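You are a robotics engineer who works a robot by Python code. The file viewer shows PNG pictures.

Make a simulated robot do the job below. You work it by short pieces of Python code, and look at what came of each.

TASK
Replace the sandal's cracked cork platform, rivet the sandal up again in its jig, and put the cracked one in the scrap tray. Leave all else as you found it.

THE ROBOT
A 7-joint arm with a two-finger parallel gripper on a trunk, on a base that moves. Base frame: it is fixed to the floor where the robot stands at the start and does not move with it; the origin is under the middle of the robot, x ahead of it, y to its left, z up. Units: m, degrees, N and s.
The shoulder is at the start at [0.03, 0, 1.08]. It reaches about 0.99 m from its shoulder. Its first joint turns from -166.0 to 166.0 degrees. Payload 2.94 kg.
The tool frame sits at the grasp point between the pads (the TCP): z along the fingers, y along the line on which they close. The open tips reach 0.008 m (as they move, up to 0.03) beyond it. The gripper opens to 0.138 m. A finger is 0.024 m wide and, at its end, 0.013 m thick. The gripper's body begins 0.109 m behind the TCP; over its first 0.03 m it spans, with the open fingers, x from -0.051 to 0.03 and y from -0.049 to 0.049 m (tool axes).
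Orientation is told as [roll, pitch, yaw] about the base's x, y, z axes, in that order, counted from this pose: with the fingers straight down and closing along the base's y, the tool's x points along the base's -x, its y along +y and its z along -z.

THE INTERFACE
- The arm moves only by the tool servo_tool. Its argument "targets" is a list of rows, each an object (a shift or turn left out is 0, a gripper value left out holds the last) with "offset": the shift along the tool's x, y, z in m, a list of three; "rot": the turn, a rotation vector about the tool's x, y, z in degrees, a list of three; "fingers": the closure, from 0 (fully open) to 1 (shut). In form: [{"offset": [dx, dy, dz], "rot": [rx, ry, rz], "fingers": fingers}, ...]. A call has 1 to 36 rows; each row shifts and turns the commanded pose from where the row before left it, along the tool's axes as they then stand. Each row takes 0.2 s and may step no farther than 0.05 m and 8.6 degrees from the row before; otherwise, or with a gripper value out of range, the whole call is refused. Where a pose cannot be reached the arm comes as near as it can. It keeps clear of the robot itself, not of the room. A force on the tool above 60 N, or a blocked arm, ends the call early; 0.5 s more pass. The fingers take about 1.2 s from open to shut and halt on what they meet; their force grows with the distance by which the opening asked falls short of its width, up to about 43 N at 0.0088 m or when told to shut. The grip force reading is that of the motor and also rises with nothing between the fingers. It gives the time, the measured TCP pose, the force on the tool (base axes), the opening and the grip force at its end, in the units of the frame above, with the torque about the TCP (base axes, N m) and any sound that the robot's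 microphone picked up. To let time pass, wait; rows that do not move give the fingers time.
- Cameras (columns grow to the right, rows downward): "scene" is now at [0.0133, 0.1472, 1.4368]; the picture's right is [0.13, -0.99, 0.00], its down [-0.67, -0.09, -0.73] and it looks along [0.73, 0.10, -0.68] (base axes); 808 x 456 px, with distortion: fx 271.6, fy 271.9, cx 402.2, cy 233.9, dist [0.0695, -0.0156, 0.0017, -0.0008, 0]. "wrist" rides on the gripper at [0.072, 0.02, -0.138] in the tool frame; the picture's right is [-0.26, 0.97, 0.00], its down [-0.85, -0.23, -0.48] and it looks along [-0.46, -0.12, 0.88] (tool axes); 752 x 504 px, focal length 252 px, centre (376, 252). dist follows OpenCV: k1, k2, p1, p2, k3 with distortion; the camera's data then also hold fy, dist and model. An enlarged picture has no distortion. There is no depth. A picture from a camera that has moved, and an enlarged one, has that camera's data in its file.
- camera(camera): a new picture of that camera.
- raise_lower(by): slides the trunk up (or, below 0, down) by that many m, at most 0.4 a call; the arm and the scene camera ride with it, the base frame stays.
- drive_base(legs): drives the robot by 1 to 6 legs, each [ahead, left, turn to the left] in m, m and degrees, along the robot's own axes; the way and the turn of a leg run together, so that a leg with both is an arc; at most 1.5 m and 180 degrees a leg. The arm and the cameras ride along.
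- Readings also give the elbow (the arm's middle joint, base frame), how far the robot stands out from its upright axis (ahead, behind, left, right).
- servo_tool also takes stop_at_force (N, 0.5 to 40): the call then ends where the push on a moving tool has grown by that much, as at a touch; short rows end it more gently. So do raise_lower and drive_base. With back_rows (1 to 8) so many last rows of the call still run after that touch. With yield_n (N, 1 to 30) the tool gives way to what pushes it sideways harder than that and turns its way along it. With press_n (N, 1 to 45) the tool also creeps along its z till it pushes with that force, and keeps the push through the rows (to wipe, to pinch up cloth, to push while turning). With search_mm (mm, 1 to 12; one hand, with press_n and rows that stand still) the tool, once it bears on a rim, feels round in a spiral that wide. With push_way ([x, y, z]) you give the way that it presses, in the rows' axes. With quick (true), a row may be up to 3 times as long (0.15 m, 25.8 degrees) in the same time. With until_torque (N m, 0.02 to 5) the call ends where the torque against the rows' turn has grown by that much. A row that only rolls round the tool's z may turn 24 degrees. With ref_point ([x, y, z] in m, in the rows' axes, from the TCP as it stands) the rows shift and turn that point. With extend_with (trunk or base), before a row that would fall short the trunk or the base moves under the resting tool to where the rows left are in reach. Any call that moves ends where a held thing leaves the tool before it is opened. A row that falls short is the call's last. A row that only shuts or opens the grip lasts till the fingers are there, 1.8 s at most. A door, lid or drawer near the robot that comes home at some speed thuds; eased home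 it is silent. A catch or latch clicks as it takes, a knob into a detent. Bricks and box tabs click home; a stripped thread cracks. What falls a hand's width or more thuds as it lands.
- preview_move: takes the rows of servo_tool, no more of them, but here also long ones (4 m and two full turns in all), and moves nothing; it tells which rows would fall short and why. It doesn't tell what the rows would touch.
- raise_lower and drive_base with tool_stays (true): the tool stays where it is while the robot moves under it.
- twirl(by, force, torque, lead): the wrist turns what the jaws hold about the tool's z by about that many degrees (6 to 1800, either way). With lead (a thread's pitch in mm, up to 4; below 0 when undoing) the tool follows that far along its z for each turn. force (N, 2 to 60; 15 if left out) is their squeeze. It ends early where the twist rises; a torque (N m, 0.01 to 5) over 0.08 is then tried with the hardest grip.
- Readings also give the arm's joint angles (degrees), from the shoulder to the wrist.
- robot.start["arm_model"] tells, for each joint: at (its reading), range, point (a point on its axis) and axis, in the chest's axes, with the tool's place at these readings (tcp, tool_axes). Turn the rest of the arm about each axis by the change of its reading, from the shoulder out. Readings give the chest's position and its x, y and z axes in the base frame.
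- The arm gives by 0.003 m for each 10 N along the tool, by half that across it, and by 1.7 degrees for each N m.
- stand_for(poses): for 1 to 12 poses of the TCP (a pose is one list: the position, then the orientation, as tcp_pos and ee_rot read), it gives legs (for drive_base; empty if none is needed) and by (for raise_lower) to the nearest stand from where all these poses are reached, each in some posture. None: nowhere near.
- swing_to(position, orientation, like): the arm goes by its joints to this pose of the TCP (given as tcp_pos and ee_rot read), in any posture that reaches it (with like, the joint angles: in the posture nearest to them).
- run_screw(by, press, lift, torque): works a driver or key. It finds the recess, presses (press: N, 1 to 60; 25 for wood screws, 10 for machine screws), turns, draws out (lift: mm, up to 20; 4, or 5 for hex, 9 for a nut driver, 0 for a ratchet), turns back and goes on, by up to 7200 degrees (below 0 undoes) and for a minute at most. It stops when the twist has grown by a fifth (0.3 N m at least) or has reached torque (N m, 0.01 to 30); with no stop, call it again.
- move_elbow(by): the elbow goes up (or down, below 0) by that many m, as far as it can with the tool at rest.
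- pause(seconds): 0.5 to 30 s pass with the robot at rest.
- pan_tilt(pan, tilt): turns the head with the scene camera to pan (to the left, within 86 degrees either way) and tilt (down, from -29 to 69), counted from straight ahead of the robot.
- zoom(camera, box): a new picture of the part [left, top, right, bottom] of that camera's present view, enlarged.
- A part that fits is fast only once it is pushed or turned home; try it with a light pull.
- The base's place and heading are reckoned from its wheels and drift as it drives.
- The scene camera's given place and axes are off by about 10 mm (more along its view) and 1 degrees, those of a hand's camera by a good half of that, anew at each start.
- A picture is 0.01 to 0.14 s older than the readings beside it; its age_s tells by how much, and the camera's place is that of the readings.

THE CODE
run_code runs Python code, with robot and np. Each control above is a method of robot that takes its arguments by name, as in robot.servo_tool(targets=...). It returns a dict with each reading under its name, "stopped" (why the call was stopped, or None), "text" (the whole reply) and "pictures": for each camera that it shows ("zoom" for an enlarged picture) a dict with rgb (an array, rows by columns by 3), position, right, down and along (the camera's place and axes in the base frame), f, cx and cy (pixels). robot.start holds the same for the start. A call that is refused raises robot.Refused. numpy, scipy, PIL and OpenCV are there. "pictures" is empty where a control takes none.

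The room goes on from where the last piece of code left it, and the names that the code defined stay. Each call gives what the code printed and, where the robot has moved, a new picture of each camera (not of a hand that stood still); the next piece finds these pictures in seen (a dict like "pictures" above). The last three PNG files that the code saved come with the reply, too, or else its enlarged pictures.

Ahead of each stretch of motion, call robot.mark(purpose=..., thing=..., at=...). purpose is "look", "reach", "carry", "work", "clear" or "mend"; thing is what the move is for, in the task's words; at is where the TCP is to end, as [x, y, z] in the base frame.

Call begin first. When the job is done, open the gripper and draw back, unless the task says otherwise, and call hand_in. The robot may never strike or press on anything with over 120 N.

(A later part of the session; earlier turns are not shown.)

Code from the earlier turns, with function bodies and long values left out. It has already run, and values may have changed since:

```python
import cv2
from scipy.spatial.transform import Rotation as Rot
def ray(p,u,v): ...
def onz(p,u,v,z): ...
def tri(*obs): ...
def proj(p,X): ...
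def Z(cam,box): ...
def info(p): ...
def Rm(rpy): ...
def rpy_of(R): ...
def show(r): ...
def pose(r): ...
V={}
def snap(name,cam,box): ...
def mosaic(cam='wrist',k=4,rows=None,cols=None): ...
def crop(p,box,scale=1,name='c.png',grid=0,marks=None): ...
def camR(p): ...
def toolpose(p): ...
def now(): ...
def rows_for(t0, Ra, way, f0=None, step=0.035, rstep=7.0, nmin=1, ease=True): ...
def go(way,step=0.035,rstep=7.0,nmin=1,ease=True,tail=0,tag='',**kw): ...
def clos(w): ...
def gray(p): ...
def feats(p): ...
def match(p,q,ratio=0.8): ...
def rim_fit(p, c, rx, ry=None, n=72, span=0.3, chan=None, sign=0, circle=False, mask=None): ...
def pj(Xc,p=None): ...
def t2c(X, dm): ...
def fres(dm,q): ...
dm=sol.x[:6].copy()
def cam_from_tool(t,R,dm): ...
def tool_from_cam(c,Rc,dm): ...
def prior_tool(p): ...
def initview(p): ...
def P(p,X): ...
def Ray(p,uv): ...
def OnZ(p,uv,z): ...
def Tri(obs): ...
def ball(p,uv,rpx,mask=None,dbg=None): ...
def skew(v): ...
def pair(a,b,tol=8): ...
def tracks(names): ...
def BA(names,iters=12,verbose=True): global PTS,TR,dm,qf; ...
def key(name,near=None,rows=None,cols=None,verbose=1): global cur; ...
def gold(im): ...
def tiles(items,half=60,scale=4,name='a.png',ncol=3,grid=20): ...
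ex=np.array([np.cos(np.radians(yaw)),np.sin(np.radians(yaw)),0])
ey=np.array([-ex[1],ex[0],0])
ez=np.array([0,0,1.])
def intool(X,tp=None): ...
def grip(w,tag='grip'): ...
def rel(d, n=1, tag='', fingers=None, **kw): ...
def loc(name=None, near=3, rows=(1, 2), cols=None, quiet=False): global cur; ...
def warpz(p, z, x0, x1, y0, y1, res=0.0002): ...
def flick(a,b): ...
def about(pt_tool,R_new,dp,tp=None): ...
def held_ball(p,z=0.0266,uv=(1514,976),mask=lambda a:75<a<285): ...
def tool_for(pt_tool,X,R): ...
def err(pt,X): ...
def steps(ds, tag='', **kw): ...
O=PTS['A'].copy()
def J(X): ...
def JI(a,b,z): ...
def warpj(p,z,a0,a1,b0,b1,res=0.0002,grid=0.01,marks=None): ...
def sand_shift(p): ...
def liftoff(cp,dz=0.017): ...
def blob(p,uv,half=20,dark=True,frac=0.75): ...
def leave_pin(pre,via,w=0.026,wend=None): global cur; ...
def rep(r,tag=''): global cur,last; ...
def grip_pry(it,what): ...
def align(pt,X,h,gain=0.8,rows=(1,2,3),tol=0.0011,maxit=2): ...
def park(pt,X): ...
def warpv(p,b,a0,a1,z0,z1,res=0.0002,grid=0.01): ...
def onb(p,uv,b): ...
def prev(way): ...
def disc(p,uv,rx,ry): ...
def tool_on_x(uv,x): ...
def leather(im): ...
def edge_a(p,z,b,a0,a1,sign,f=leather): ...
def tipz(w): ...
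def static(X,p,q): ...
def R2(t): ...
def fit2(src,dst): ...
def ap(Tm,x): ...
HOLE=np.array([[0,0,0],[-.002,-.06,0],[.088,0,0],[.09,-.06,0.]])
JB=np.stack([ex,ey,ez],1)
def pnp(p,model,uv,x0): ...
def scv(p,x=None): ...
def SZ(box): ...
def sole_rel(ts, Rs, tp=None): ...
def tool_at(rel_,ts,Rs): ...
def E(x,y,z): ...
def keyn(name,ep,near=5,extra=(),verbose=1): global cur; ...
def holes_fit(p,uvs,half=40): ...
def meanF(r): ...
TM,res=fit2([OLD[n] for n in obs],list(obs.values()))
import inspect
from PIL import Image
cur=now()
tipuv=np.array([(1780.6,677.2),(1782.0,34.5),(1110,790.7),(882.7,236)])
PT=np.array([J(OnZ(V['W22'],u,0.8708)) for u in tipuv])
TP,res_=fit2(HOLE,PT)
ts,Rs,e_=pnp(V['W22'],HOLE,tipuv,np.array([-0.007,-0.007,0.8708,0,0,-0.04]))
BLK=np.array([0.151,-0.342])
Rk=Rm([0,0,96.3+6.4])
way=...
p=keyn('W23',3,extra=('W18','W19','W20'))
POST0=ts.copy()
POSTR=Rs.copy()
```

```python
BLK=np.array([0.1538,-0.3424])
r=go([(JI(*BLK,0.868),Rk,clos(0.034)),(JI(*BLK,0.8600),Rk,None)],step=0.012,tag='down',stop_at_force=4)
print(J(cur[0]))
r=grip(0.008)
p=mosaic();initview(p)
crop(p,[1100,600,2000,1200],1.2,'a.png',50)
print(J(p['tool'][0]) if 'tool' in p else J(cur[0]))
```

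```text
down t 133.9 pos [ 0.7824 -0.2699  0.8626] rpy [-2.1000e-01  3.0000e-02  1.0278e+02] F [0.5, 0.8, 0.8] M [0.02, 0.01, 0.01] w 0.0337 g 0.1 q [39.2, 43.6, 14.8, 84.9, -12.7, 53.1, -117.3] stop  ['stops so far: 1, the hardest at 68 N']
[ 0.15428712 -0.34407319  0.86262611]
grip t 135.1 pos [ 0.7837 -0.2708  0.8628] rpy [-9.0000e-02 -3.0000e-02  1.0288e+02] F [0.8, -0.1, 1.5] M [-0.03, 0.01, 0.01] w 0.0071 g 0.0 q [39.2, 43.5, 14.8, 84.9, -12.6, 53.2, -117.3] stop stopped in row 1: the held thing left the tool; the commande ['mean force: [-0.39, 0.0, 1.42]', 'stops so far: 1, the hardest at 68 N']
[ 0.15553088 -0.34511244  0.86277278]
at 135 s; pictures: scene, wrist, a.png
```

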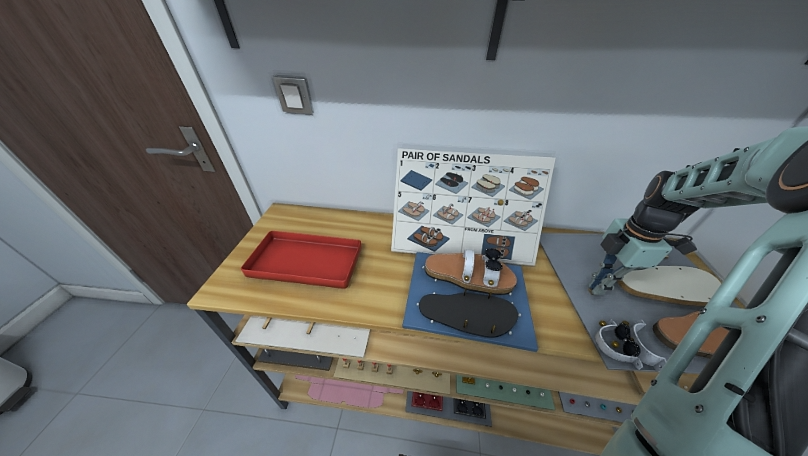

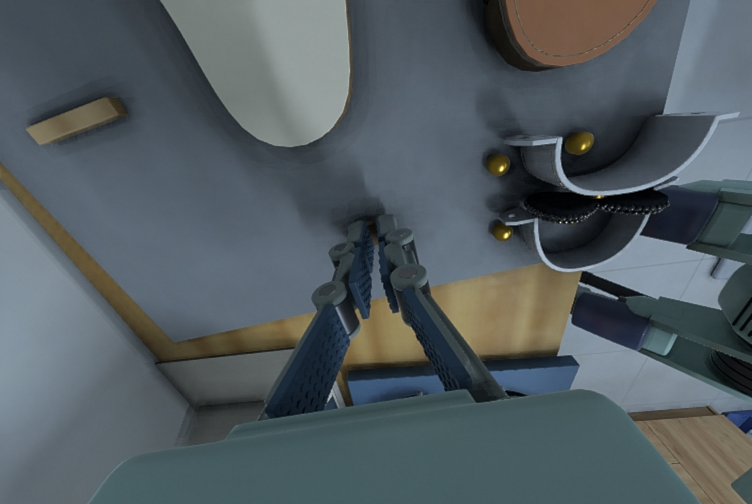

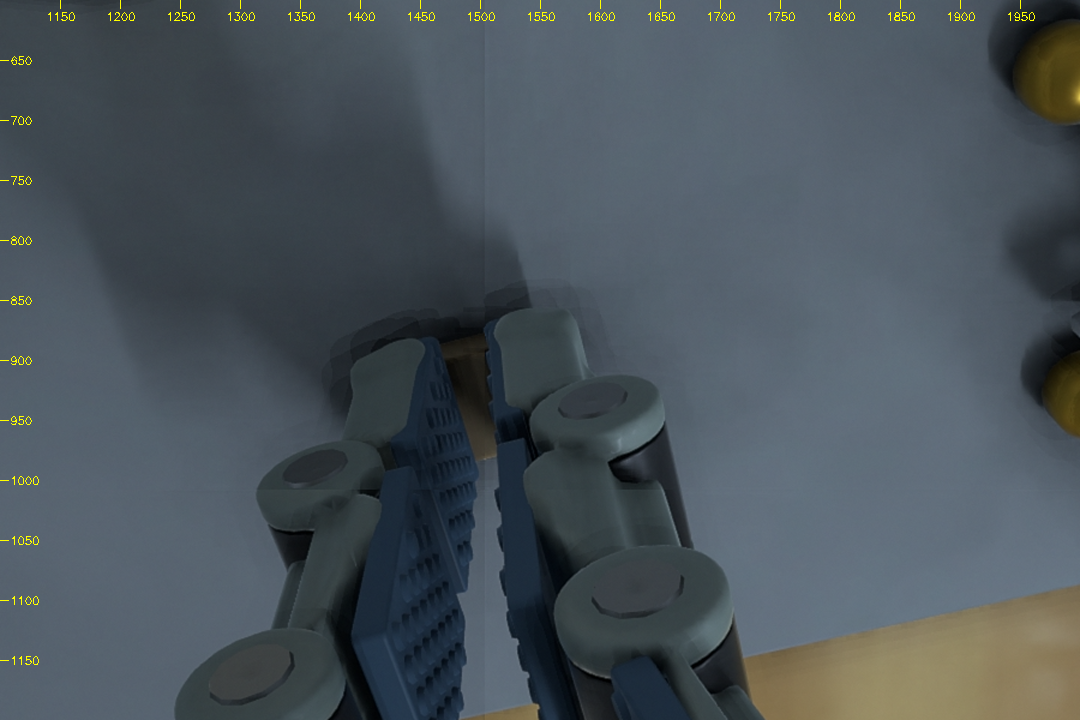

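```python
r=robot.servo_tool(targets=[{'offset':[0,0,-0.0015]},{'fingers':clos(0.030)}]);rep(r,'open')
d=JI(*BLK,0)-cur[0];d[2]=0
r=steps([d*0.5-0.003*ez,d*0.5-0.002*ez,-0.0015*ez,-0.0015*ez,-0.001*ez],tag='down',stop_at_force=2.5)
print(J(cur[0]))
p=mosaic();initview(p)
crop(p,[1100,600,2000,1200],1.2,'a.png',50)
```

```text
open t 135.7 pos [ 0.7817 -0.2698  0.8652] rpy [-6.0000e-02  2.0000e-02  1.0285e+02] F [0.5, 0.3, 0.4] M [0.02, 0.01, 0.02] w 0.03 g 0.0 q [39.2, 43.4, 14.8, 84.9, -12.6, 53.3, -117.3] stop  ['stops so far: 1, the hardest at 68 N']
down t 136.9 pos [ 0.7841 -0.27    0.8591] rpy [-1.0000e-01 -2.0000e-02  1.0276e+02] F [0.9, 0.1, 1.3] M [-0.01, 0.06, -0.02] w 0.03 g 0.1 q [39.0, 44.1, 14.7, 84.8, -12.8, 52.6, -117.1] stop  ['stops so far: 1, the hardest at 68 N']
[ 0.15600765 -0.34429305  0.85905837]
at 137 s; pictures: scene, wrist, a.png
```

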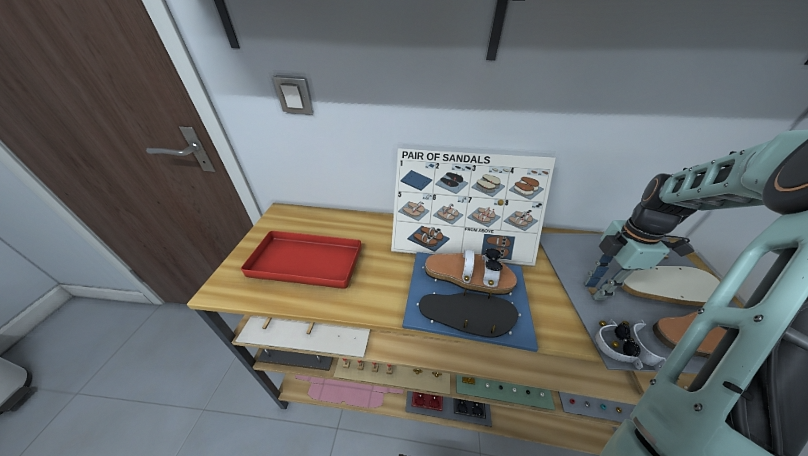

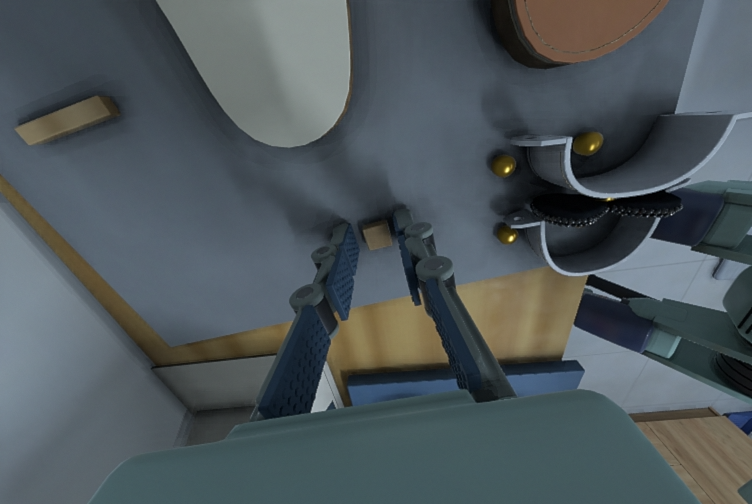

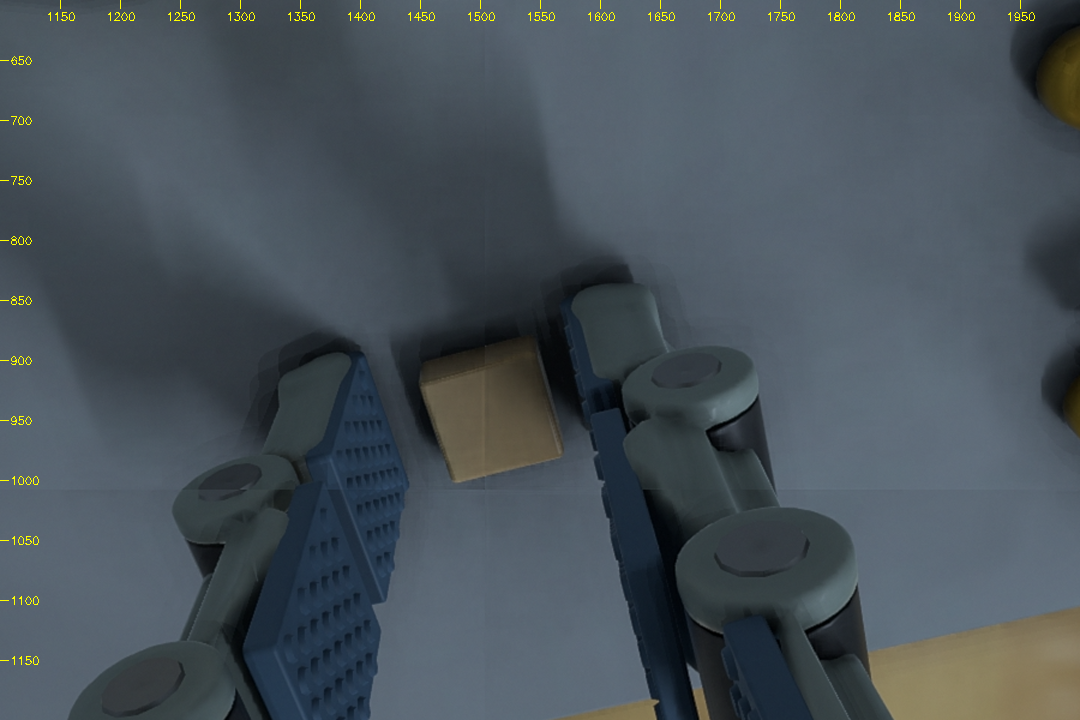

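```python
r=robot.servo_tool(targets=[{'offset':[0,0,0.001],'fingers':clos(0.022)},{'fingers':clos(0.009)}]);rep(r,'grip')
print(J(cur[0]))
bo=R2(-TM[1])@(BLK-TM[0]);print('block was at',bo)
if r['grasp_force']>20 and r['grip_width']>0.013:
    ta,Ra_=cur
    dd=bo-BLK-np.array([0.004,0.003])
    Rb_=Rot.from_euler('z',-6.2,degrees=True).as_matrix()@Ra_
    r=go([(ta+dd[0]*ex+dd[1]*ey,Rb_,None)],step=0.005,tag='mat',stop_at_force=30)
p=mosaic();initview(p)
crop(p,[0,0,3008,2016],0.45,'a.png',200)
print(J(cur[0]))
```

```text
grip t 137.8 pos [ 0.7816 -0.27    0.8574] rpy [8.0000e-02 1.2000e-01 1.0276e+02] F [-2.3, -1.3, 2.8] M [0.0, 0.03, 0.03] w 0.0179 g 41.1 q [38.9, 44.1, 14.6, 85.0, -12.9, 52.6, -117.0] stop  ['stops so far: 1, the hardest at 68 N']
[ 0.15347268 -0.34403876  0.85742563]
block was at [ 0.18101371 -0.29823656]
mat t 140.3 pos [ 0.7988 -0.2346  0.8568] rpy [ 0.18  0.67 98.18] F [-4.2, -15.5, 6.9] M [0.01, 0.23, 0.96] w 0.0183 g 42.4 q [33.7, 44.3, 13.3, 84.4, -12.7, 52.7, -108.3] stop  ['stops so far: 1, the hardest at 68 N']
[ 0.1744603  -0.31081442  0.85681554]
at 140 s; pictures: scene, wrist, a.png
```

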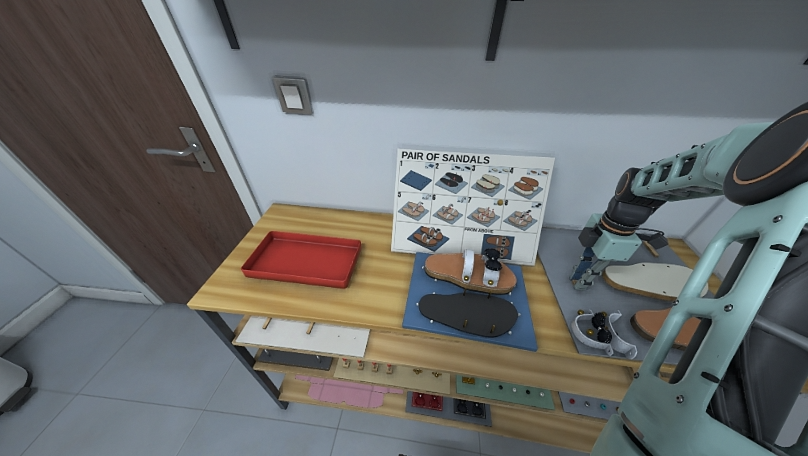

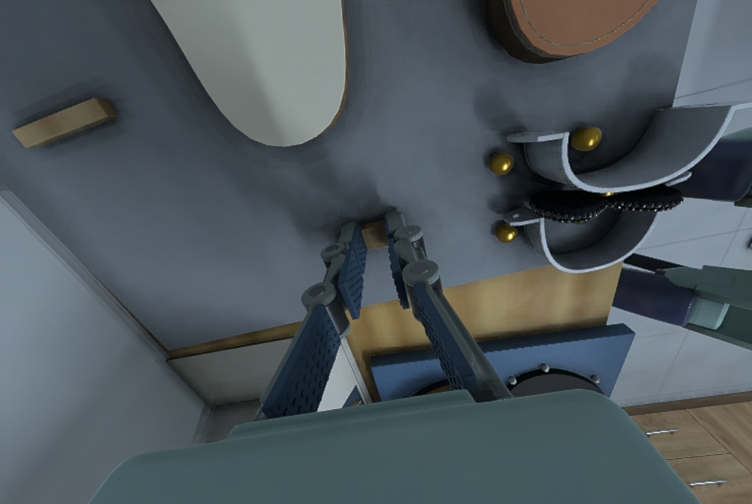

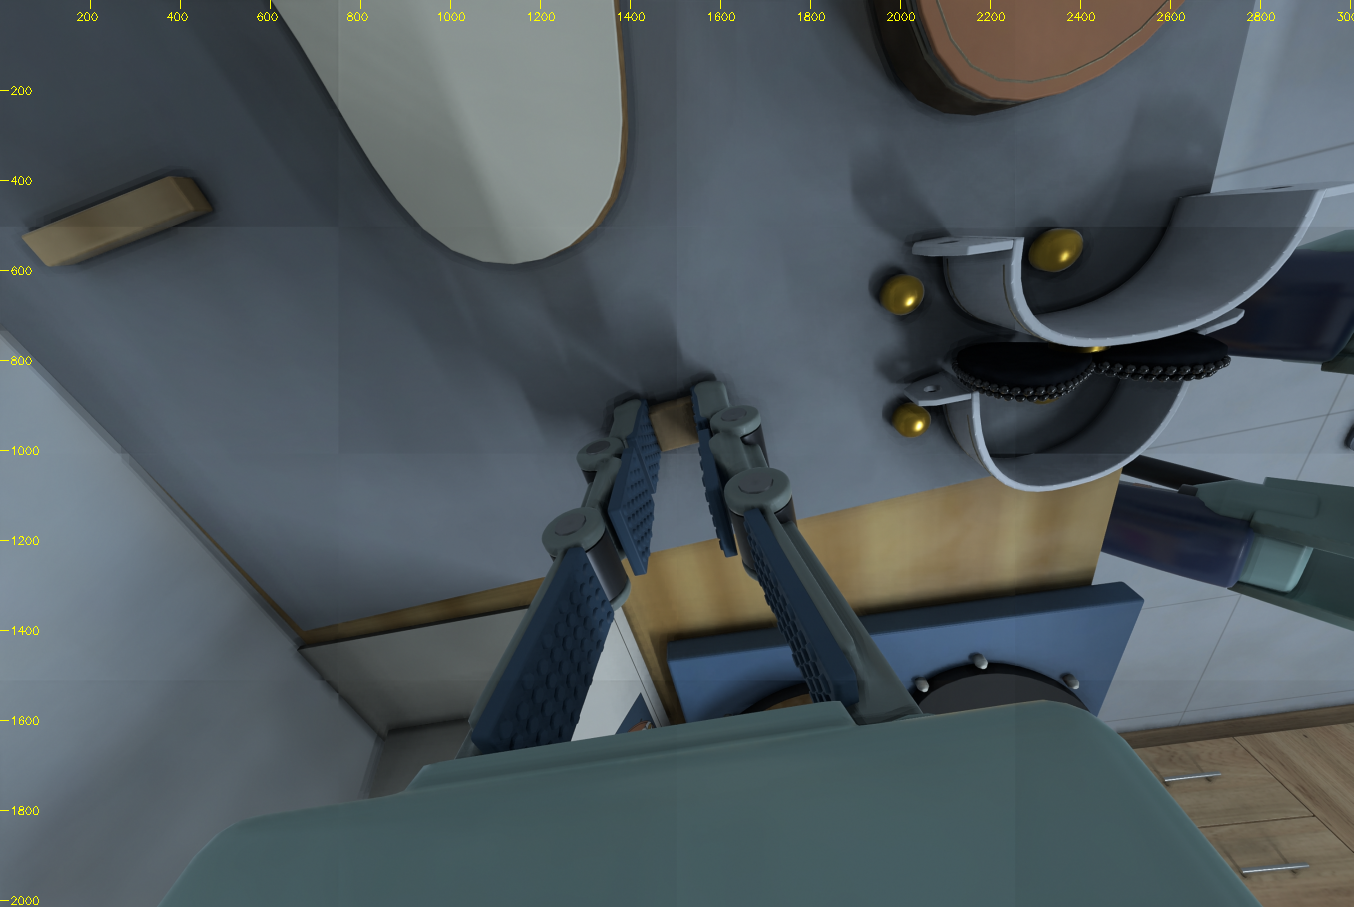

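```python
robot.mark(purpose='clear',thing='mat',at=(cur[0]+0.04*ez).tolist())
ta,Ra_=cur
Rb_=Rot.from_euler('z',1.2,degrees=True).as_matrix()@Ra_
rows=rows_for(ta,Ra_,[(ta+np.array([-0.001,-0.004,0.002]),Rb_,None)],None,0.005,7,nmin=1)+[{'fingers':clos(0.030)}]
r=robot.servo_tool(targets=rows);rep(r,'release')
TS=(np.array([0.1564,-0.4892]),np.radians(2.6))
gs=ap(TS,[0.0435,0.012,0.864])
Rs_=Rm([0,0,96.3+2.6+4])
robot.mark(purpose='reach',thing='spare cork platform',at=JI(*gs).tolist())
a0=J(cur[0])
way=[(JI(a0[0],a0[1]-0.002,0.885),cur[1],clos(0.05)),(JI(a0[0]+0.008,a0[1]-0.04,0.915),Rs_,clos(0.118)),(JI(gs[0],gs[1]+0.02,0.912),Rs_,None),(JI(gs[0],gs[1],0.890),Rs_,None)]
r=go(way,step=0.03,tag='to spare')
p=keyn('W24',4)
crop(p,[0,0,3008,2016],0.45,'a.png',200)
print(J(cur[0]))
```

```text
release t 141.0 pos [ 0.8016 -0.2304  0.8572] rpy [-0.18  0.26 97.94] F [-0.3, -1.8, 5.5] M [0.01, 0.04, 0.03] w 0.0293 g 0.1 q [33.8, 44.2, 13.6, 84.5, -12.2, 52.6, -108.3] stop  ['stops so far: 1, the hardest at 68 N']
to spare t 143.3 pos [ 0.8381 -0.393   0.8877] rpy [-6.0000e-02 -4.9000e-01  1.0279e+02] F [0.5, -0.4, 0.7] M [-0.05, 0.0, 0.0] w 0.118 g 0.0 q [42.8, 61.0, 14.4, 46.5, -12.8, 73.9, -128.7] stop  ['stops so far: 1, the hardest at 68 N']
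W24 tool [ 0.84   -0.3924  0.8876] [-7.0000e-02 -4.7000e-01  1.0282e+02] -prior mm [0.91 0.5  0.59] inl 1 / 1 med 0.5
dm [ 3.17  2.51 -0.53] [ 0.355 -0.829  0.051] sd [0.17 0.09 0.37 0.4  0.48 0.46]
[ 0.19815242 -0.47212051  0.88761088]
at 143 s; pictures: scene, wrist, a.png
```

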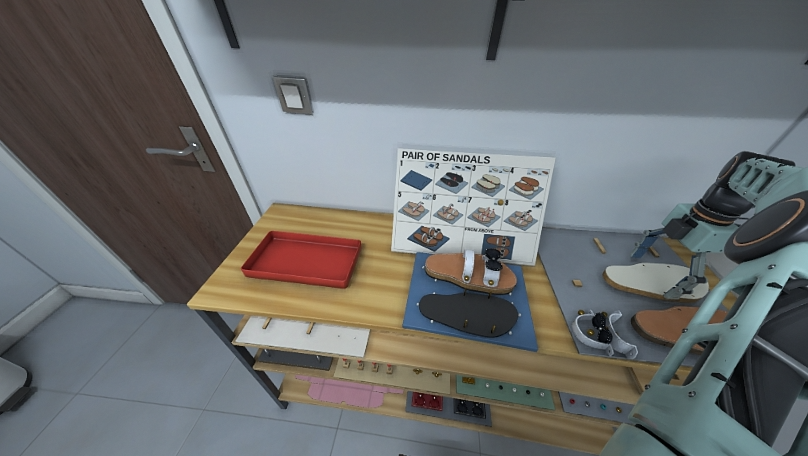

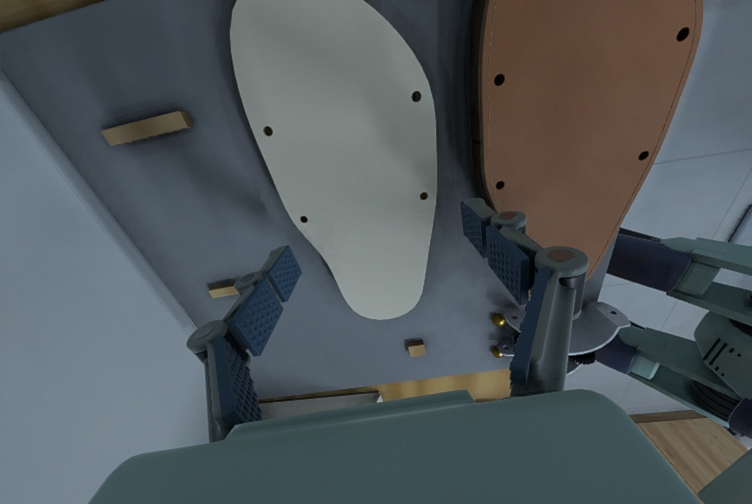

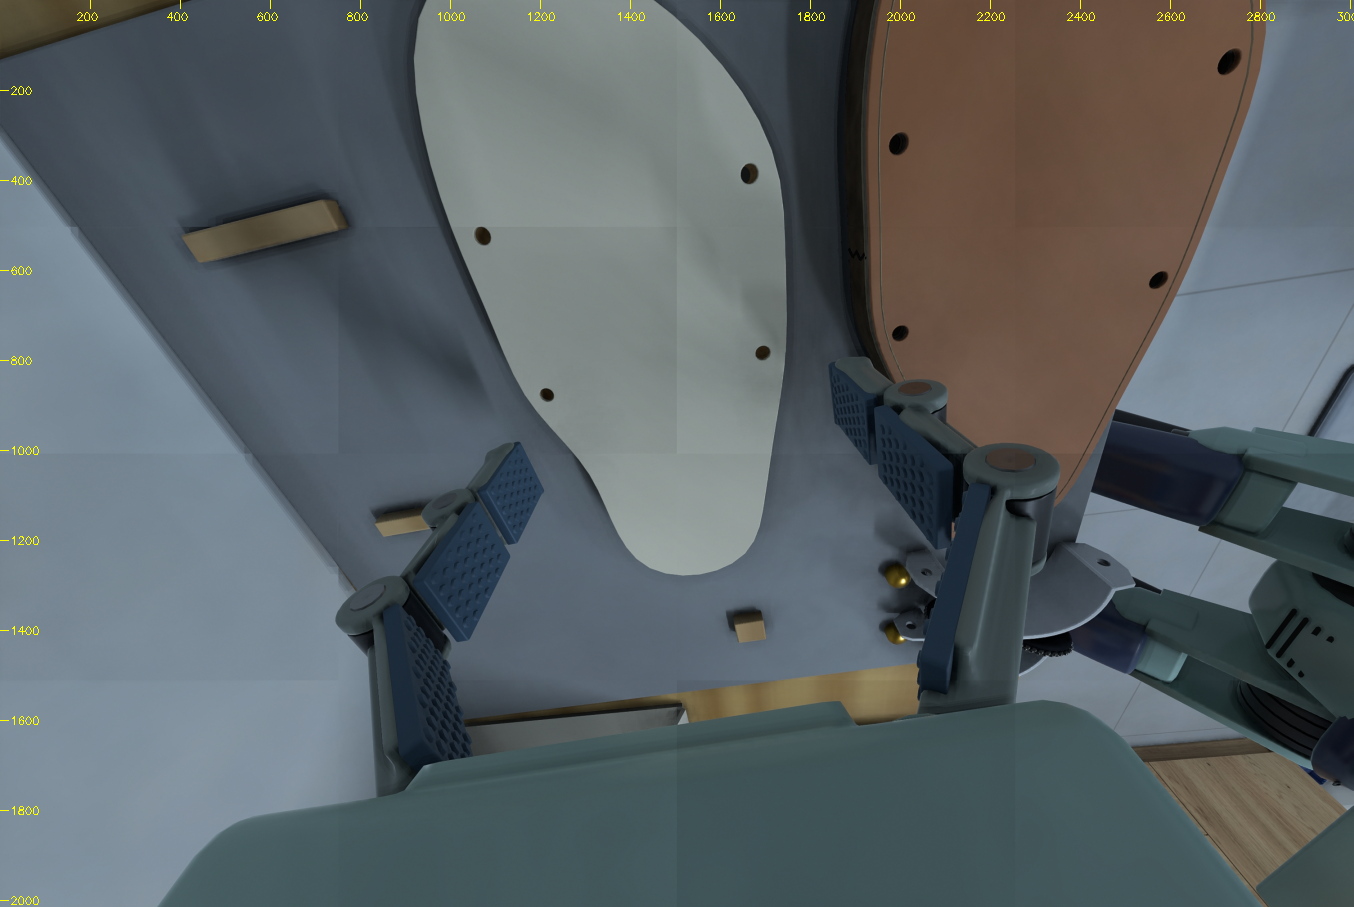

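```python
uv=holes_fit(p,[(1694,784),(1665,385),(1215,877),(1072,524)])
print(uv)
ts,Rs,e_=pnp(p,HOLE,uv,np.array([0.156,-0.489,0.853,0,0,0.04]));print(ts,Rot.from_matrix(Rs).as_euler('xyz',degrees=True),np.round(e_,2))
uv2=holes_fit(p,[(2573,622),(2730,137),(2000,740),(1997,318)])
ti,Ri,e_=pnp(p,HOLE,uv2,np.array([0.02,-0.49,0.857,0,0,0.04]));print(ti,Rot.from_matrix(Ri).as_euler('xyz',degrees=True),np.round(e_,2))
tiles([(p,u,[u]) for u in list(uv)+list(uv2)],half=40,scale=4,ncol=4)
```

```text
[array([1695.43823242,  784.52331543]), array([1665.82666016,  386.0189209 ]), array([1215.37609863,  877.76495361]), array([1072.19616699,  524.56658936])]
[ 0.16071915 -0.49177727  0.85329121] [ 0.08622754 -0.08113519  2.70025988] [ 0.18 -0.04 -0.08  0.1  -0.04 -0.08 -0.05 -0.01]
[ 0.02258225 -0.49817845  0.85702652] [ 0.25301553 -0.03683613  3.45996042] [-0.11  0.55 -0.09 -0.39  0.21 -0.29  0.01  0.18]
at 143 s; pictures: a.png
```

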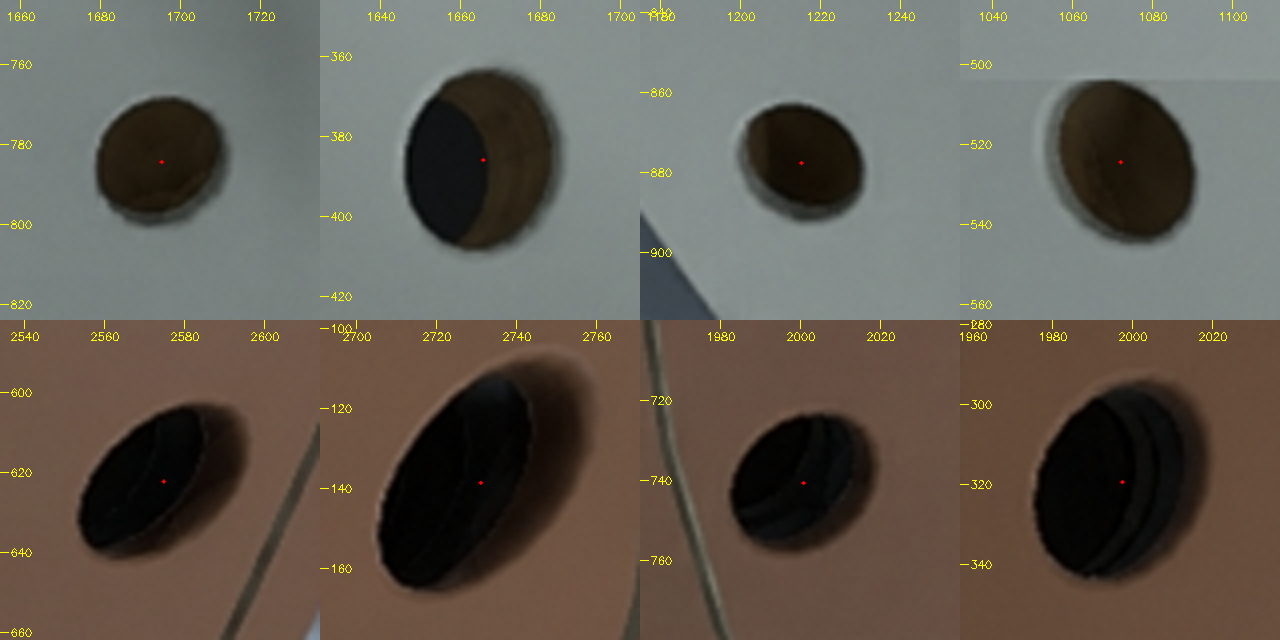

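```python
SP=(ts.copy(),Rs.copy());INS=(ti.copy(),Ri.copy())
def warps(p,ts,Rs,a0,a1,b0,b1,res=0.0002,dz=0):
    A,B=np.meshgrid(np.arange(a1,a0,-res),np.arange(b1,b0,-res),indexing='ij')
    Xl=np.stack([A,B,A*0+dz],-1);Xw=(Xl@Rs.T+ts)@JB.T+O;uv=P(p,Xw).astype(np.float32)-0.5
    return cv2.remap(p['rgb'],uv[...,0],uv[...,1],cv2.INTER_CUBIC)
im=warps(p,ts,Rs,-0.03,0.12,-0.13,0.12)
g=im.astype(float);mask=((g[...,1]-g[...,2])>-3)&(g[...,1]>95)
Image.fromarray(np.vstack([im,np.repeat(mask[...,None],3,2).astype(np.uint8)*255])).save('a.png')
OUT=[]
for b in np.arange(0.105,-0.115,-0.005):
    col=mask[:,int(round((0.12-b)/0.0002))];i=np.where(col)[0]
    if len(i): OUT.append((b,0.12-i.max()*0.0002,0.12-i.min()*0.0002))
OUT=np.array(OUT);print(np.round(OUT*1000,1).tolist())
```

```text
[[105.0, 26.4, 62.2], [100.0, 19.6, 68.6], [95.0, 15.8, 72.2], [90.0, 13.0, 74.6], [85.0, 10.8, 76.6], [80.0, 9.4, 77.6], [75.0, 8.0, 78.4], [70.0, 6.8, 78.8], [65.0, 5.6, 79.4], [60.0, 4.4, 79.8], [55.0, 3.4, 80.2], [50.0, 2.2, 80.6], [45.0, 1.0, 81.4], [40.0, -0.0, 82.2], [35.0, -1.2, 83.6], [30.0, -2.4, 85.2], [25.0, -3.6, 87.0], [20.0, -4.8, 89.0], [15.0, -6.0, 91.2], [10.0, -7.0, 93.0], [5.0, -8.0, 94.8], [-0.0, -8.6, 96.2], [-5.0, -9.2, 97.2], [-10.0, -9.8, 97.8], [-15.0, -10.2, 98.2], [-20.0, -10.6, 98.4], [-25.0, -10.8, 98.6], [-30.0, -11.2, 98.6], [-35.0, -11.4, 98.6], [-40.0, -11.6, 98.8], [-45.0, -11.8, 99.0], [-50.0, -11.6, 99.2], [-55.0, -11.4, 99.2], [-60.0, -10.6, 99.2], [-65.0, -9.6, 99.2], [-70.0, -7.6, 99.0], [-75.0, -5.6, 98.6], [-80.0, -3.0, 98.2], [-85.0, 0.2, 97.4], [-90.0, 3.8, 96.4], [-95.0, 7.8, 95.2], [-100.0, 12.6, 93.8], [-105.0, 17.8, 91.8], [-110.0, 37.8, 89.0]]
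at 143 s; pictures: a.png
```

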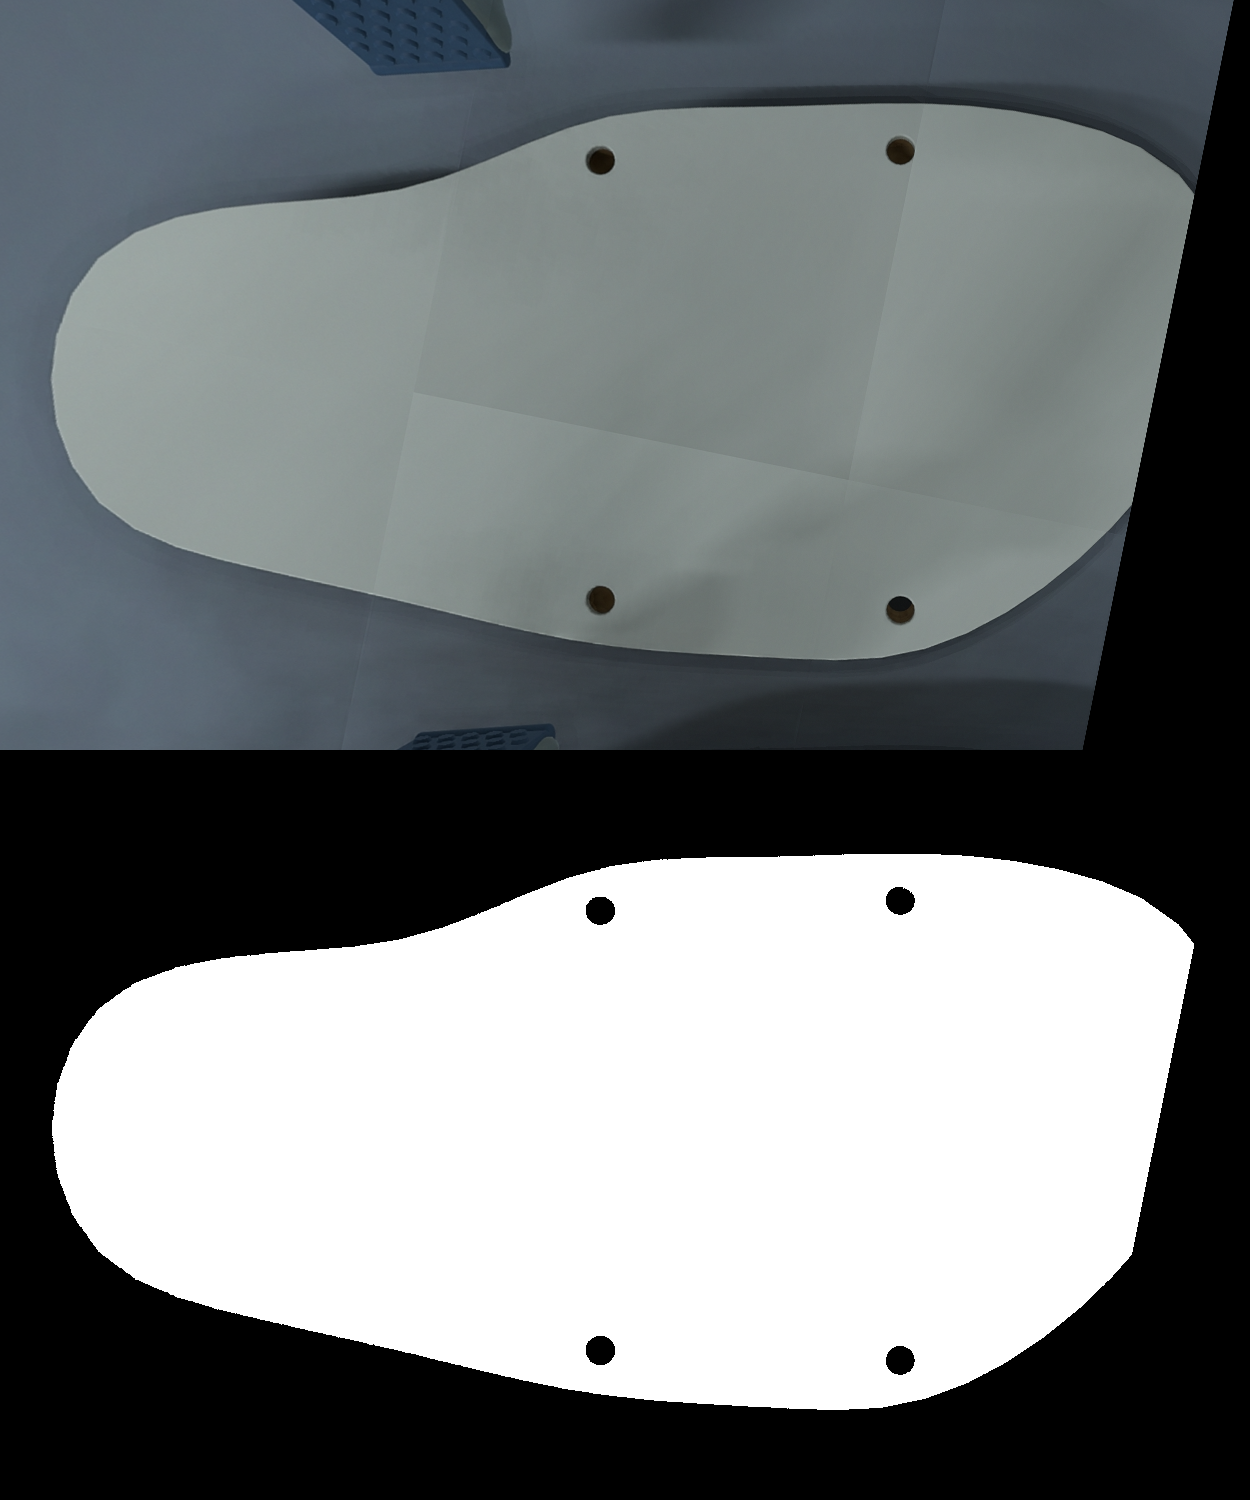

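```python
pe=np.array([J(OnZ(V['W22'],u,0.8712)) for u in [(879,812),(635,266)]]);print('E,F in sole frame',np.round((pe-POST0)@POSTR*1000,1))
yawS=np.degrees(np.arctan2(Rs[1,0],Rs[0,0]))
gs=ts+Rs@np.array([0.0432,0.012,0]);gs[2]=0.8638
Rs_=Rm([0,0,96.3+yawS+4])
r=go([(JI(gs[0],gs[1],0.875),Rs_,None),(JI(*gs),Rs_,None)],step=0.01,tag='down',stop_at_force=4)
print(J(cur[0]),gs)
r=grip(0.092)
p=mosaic();initview(p);V['tmp']=p
crop(p,[700,0,2400,1500],0.7,'a.png',100)
print(J(cur[0]))
```

```text
E,F in sole frame [[119.8  -2.3  -0.2]
 [117.  -62.1  -0.3]]
down t 144.8 pos [ 0.8464 -0.3997  0.865 ] rpy [-8.0000e-02  2.6000e-01  1.0274e+02] F [0.0, -0.3, 0.8] M [0.0, -0.03, -0.01] w 0.118 g 0.1 q [42.3, 64.4, 14.0, 43.3, -13.3, 73.2, -128.9] stop  ['stops so far: 1, the hardest at 68 N']
[ 0.20363169 -0.48011053  0.86500429] [ 0.20330578 -0.47775542  0.8638    ]
grip t 145.6 pos [ 0.8463 -0.3997  0.8653] rpy [ -0.14   0.26 102.79] F [-0.6, 0.2, 1.7] M [-0.03, -0.02, 0.09] w 0.1052 g 42.6 q [42.3, 64.4, 14.0, 43.3, -13.3, 73.2, -128.9] stop  ['mean force: [-0.14, 0.11, 0.25]', 'stops so far: 1, the hardest at 68 N']
[ 0.20361141 -0.48007786  0.86532182]
at 146 s; pictures: scene, wrist, a.png
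```

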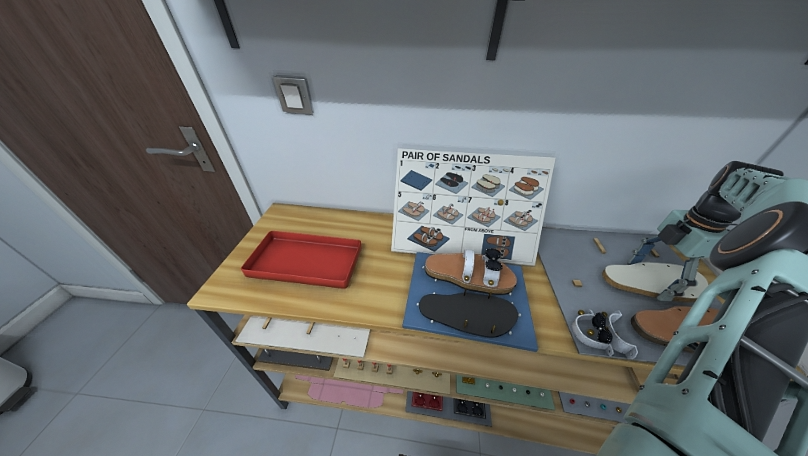

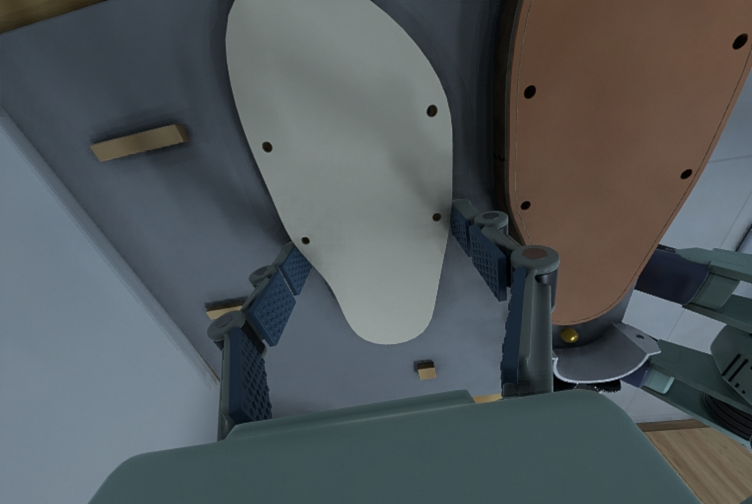

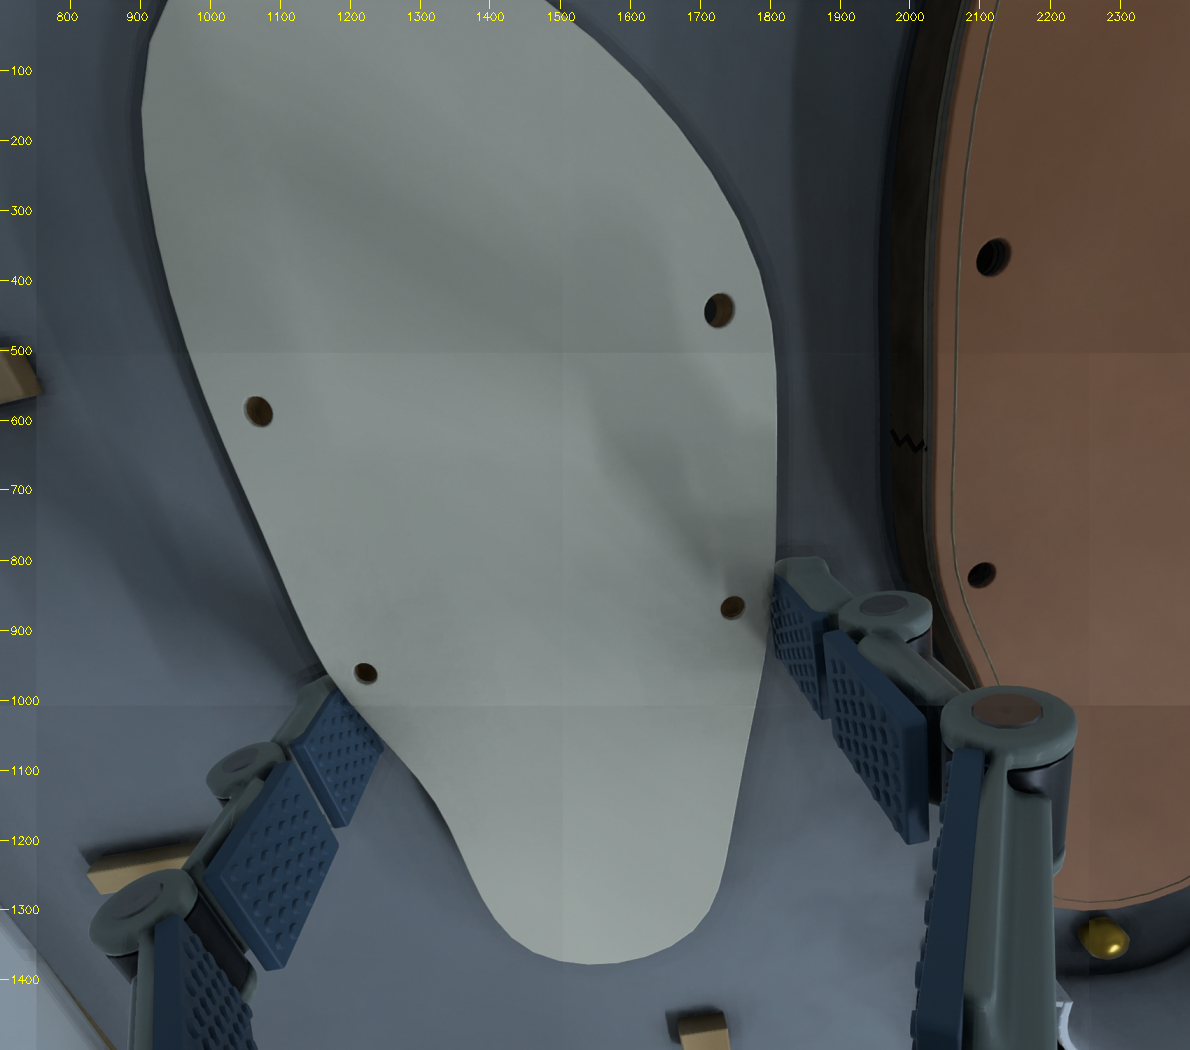

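```python
HUV=[(1747,868),(1728,443),(1222,961),(1068,588)]
def held_sole(p,uv0,x0=None):
    uv=holes_fit(p,uv0)
    t,R=tool_from_cam(p['c'],p['Rc'],dm)
    if x0 is None: x0=np.r_[J(t)-np.array([0.043,0.012,0.012]),0,0,0]
    ts,Rs,e=pnp(p,HOLE,uv,x0);rel=sole_rel(ts,Rs,(t,R))
    print('sole',np.round(ts*1000,1),np.round(Rot.from_matrix(Rs).as_euler('xyz',degrees=True),2),'res',np.round(abs(e).max(),2),'| tool in sole',np.round(rel[0]*1000,2),np.round(rpy_of(rel[1]),2))
    return ts,Rs,rel,uv
ts,Rs,rel,HUV=held_sole(p,HUV)
robot.mark(purpose='carry',thing='spare cork platform',at=(O+JB@(POST0*[1,1,0]+POSTR@np.array([0.043,0.010,0])+[0,0,0.8725])).tolist())
r=go([(cur[0]+0.035*ez,cur[1],None)],step=0.015,tag='lift')
p=mosaic();initview(p);V['tmp']=p
ts,Rs,rel,HUV=held_sole(p,HUV)
```

```text
sole [ 162.3 -491.5  852.1] [-0.16 -0.26  2.3 ] res 0.76 | tool in sole [42.25 10.09 13.25] [8.00e-02 1.00e-01 9.42e+01]
lift t 146.7 pos [ 0.8477 -0.3978  0.8986] rpy [-3.0000e-02  2.0000e-02  1.0284e+02] F [-1.0, 0.2, -0.3] M [-0.01, 0.01, 0.0] w 0.1052 g 43.0 q [41.9, 63.0, 14.2, 40.3, -13.0, 77.6, -129.2] stop  ['stops so far: 1, the hardest at 68 N']
sole [ 163.4 -490.6  885.8] [ 0.04 -0.05  2.33] res 0.31 | tool in sole [42.19 10.16 13.12] [-1.000e-02  2.000e-01  9.419e+01]
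at 147 s; pictures: scene, wrist, 1228_zoom.png, 1229_zoom.png, 1230_zoom.png
```

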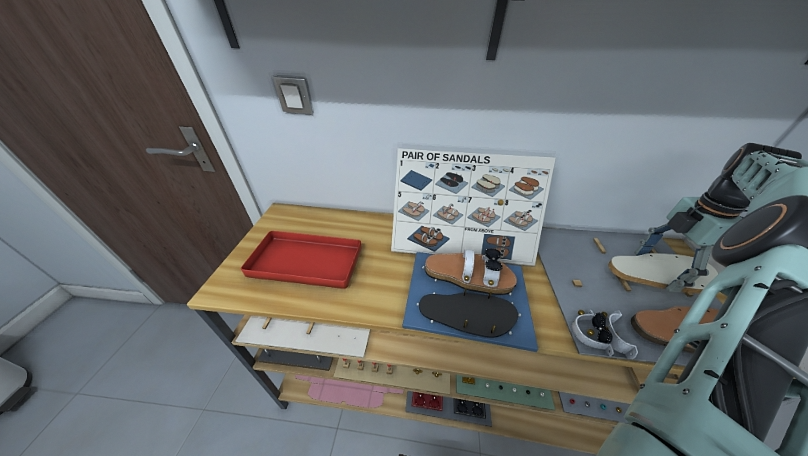

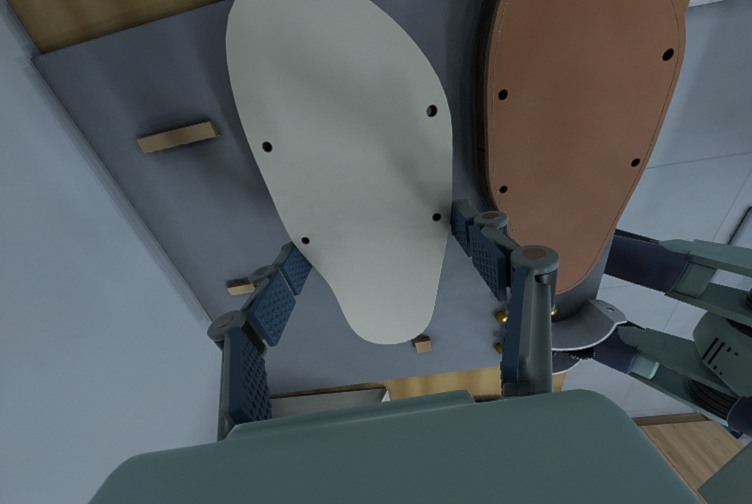

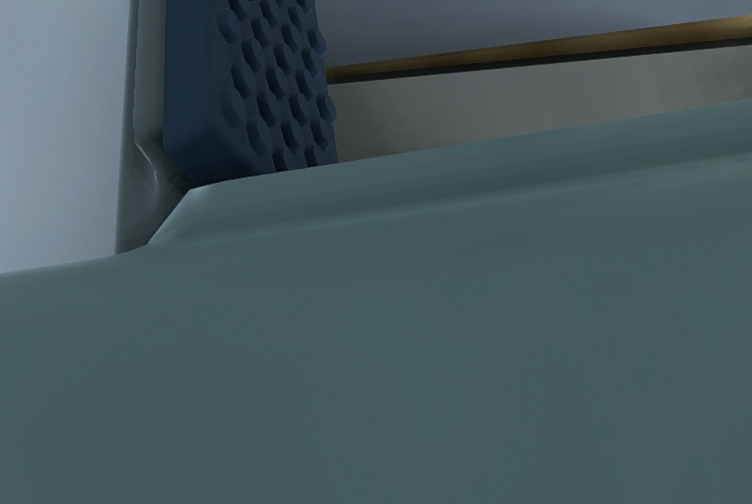

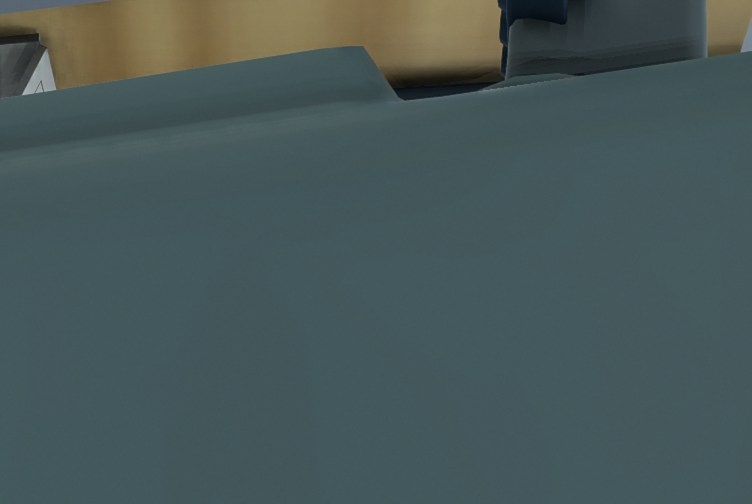

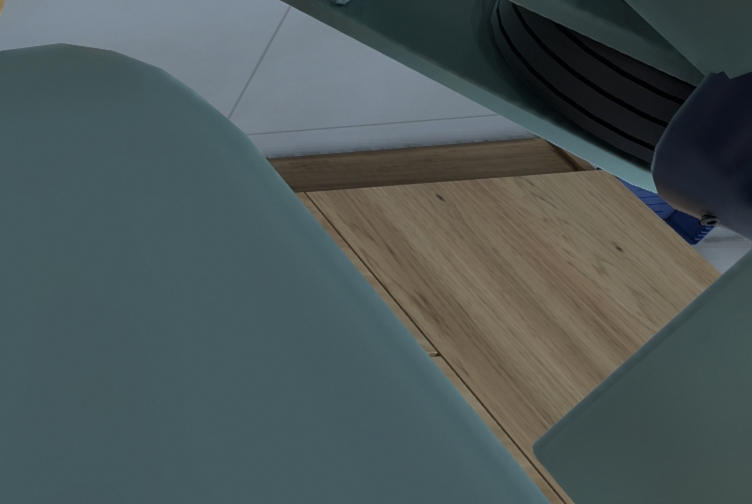

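```python
yawP=np.arctan2(POSTR[1,0],POSTR[0,0]);RP=Rot.from_euler('z',yawP).as_matrix()
def Rz(d): return Rot.from_euler('z',d,degrees=True).as_matrix()
def sp(a,b,z,R=None): 
    t,Rr=tool_at(rel,np.array([a,b,z]),RP if R is None else R);return (t,Rr,None)
way=[sp(0.150,-0.475,0.925,Rz(2)),sp(0.06,-0.35,0.945,Rz(0)),sp(0.0,-0.2,0.945),sp(POST0[0],POST0[1]-0.025,0.935),sp(POST0[0],POST0[1],0.915),sp(POST0[0],POST0[1],0.897)]
prev(way)
r=go(way,step=0.03,tag='carry')
p=loc('tmp',rows=None)
ts,Rs,rel,HUV=held_sole(p,HUV)
print('err',np.round((ts-POST0)*1000,2))
crop(p,[0,0,2400,1700],0.5,'a.png',200)
sc=SZ([400,220,560,350]); Image.fromarray(sc['rgb']).save('b.png')
```

```text
every row is in reach
carry t 151.4 pos [0.6225 0.0589 0.9123] rpy [ 0.2   0.18 98.59] F [-0.6, -0.8, -1.7] M [0.02, 0.0, -0.03] w 0.1052 g 42.6 q [15.0, 15.5, 28.1, 124.0, -10.9, 43.1, -72.1] stop  ['stops so far: 1, the hardest at 68 N']
loc [0.623  0.0596 0.9127] [ 0.26  0.26 98.53] -prior [-0.3 -0.1 -0.1] inl 445 / 481 med 0.22
sole [-10.5  -7.8 899.8] [-0.13  0.29 -1.99] res 0.2 | tool in sole [42.15 10.19 13.11] [-4.000e-02  1.500e-01  9.422e+01]
err [-4.07 -0.51 28.24]
at 151 s; pictures: scene, wrist, a.png, b.png
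```

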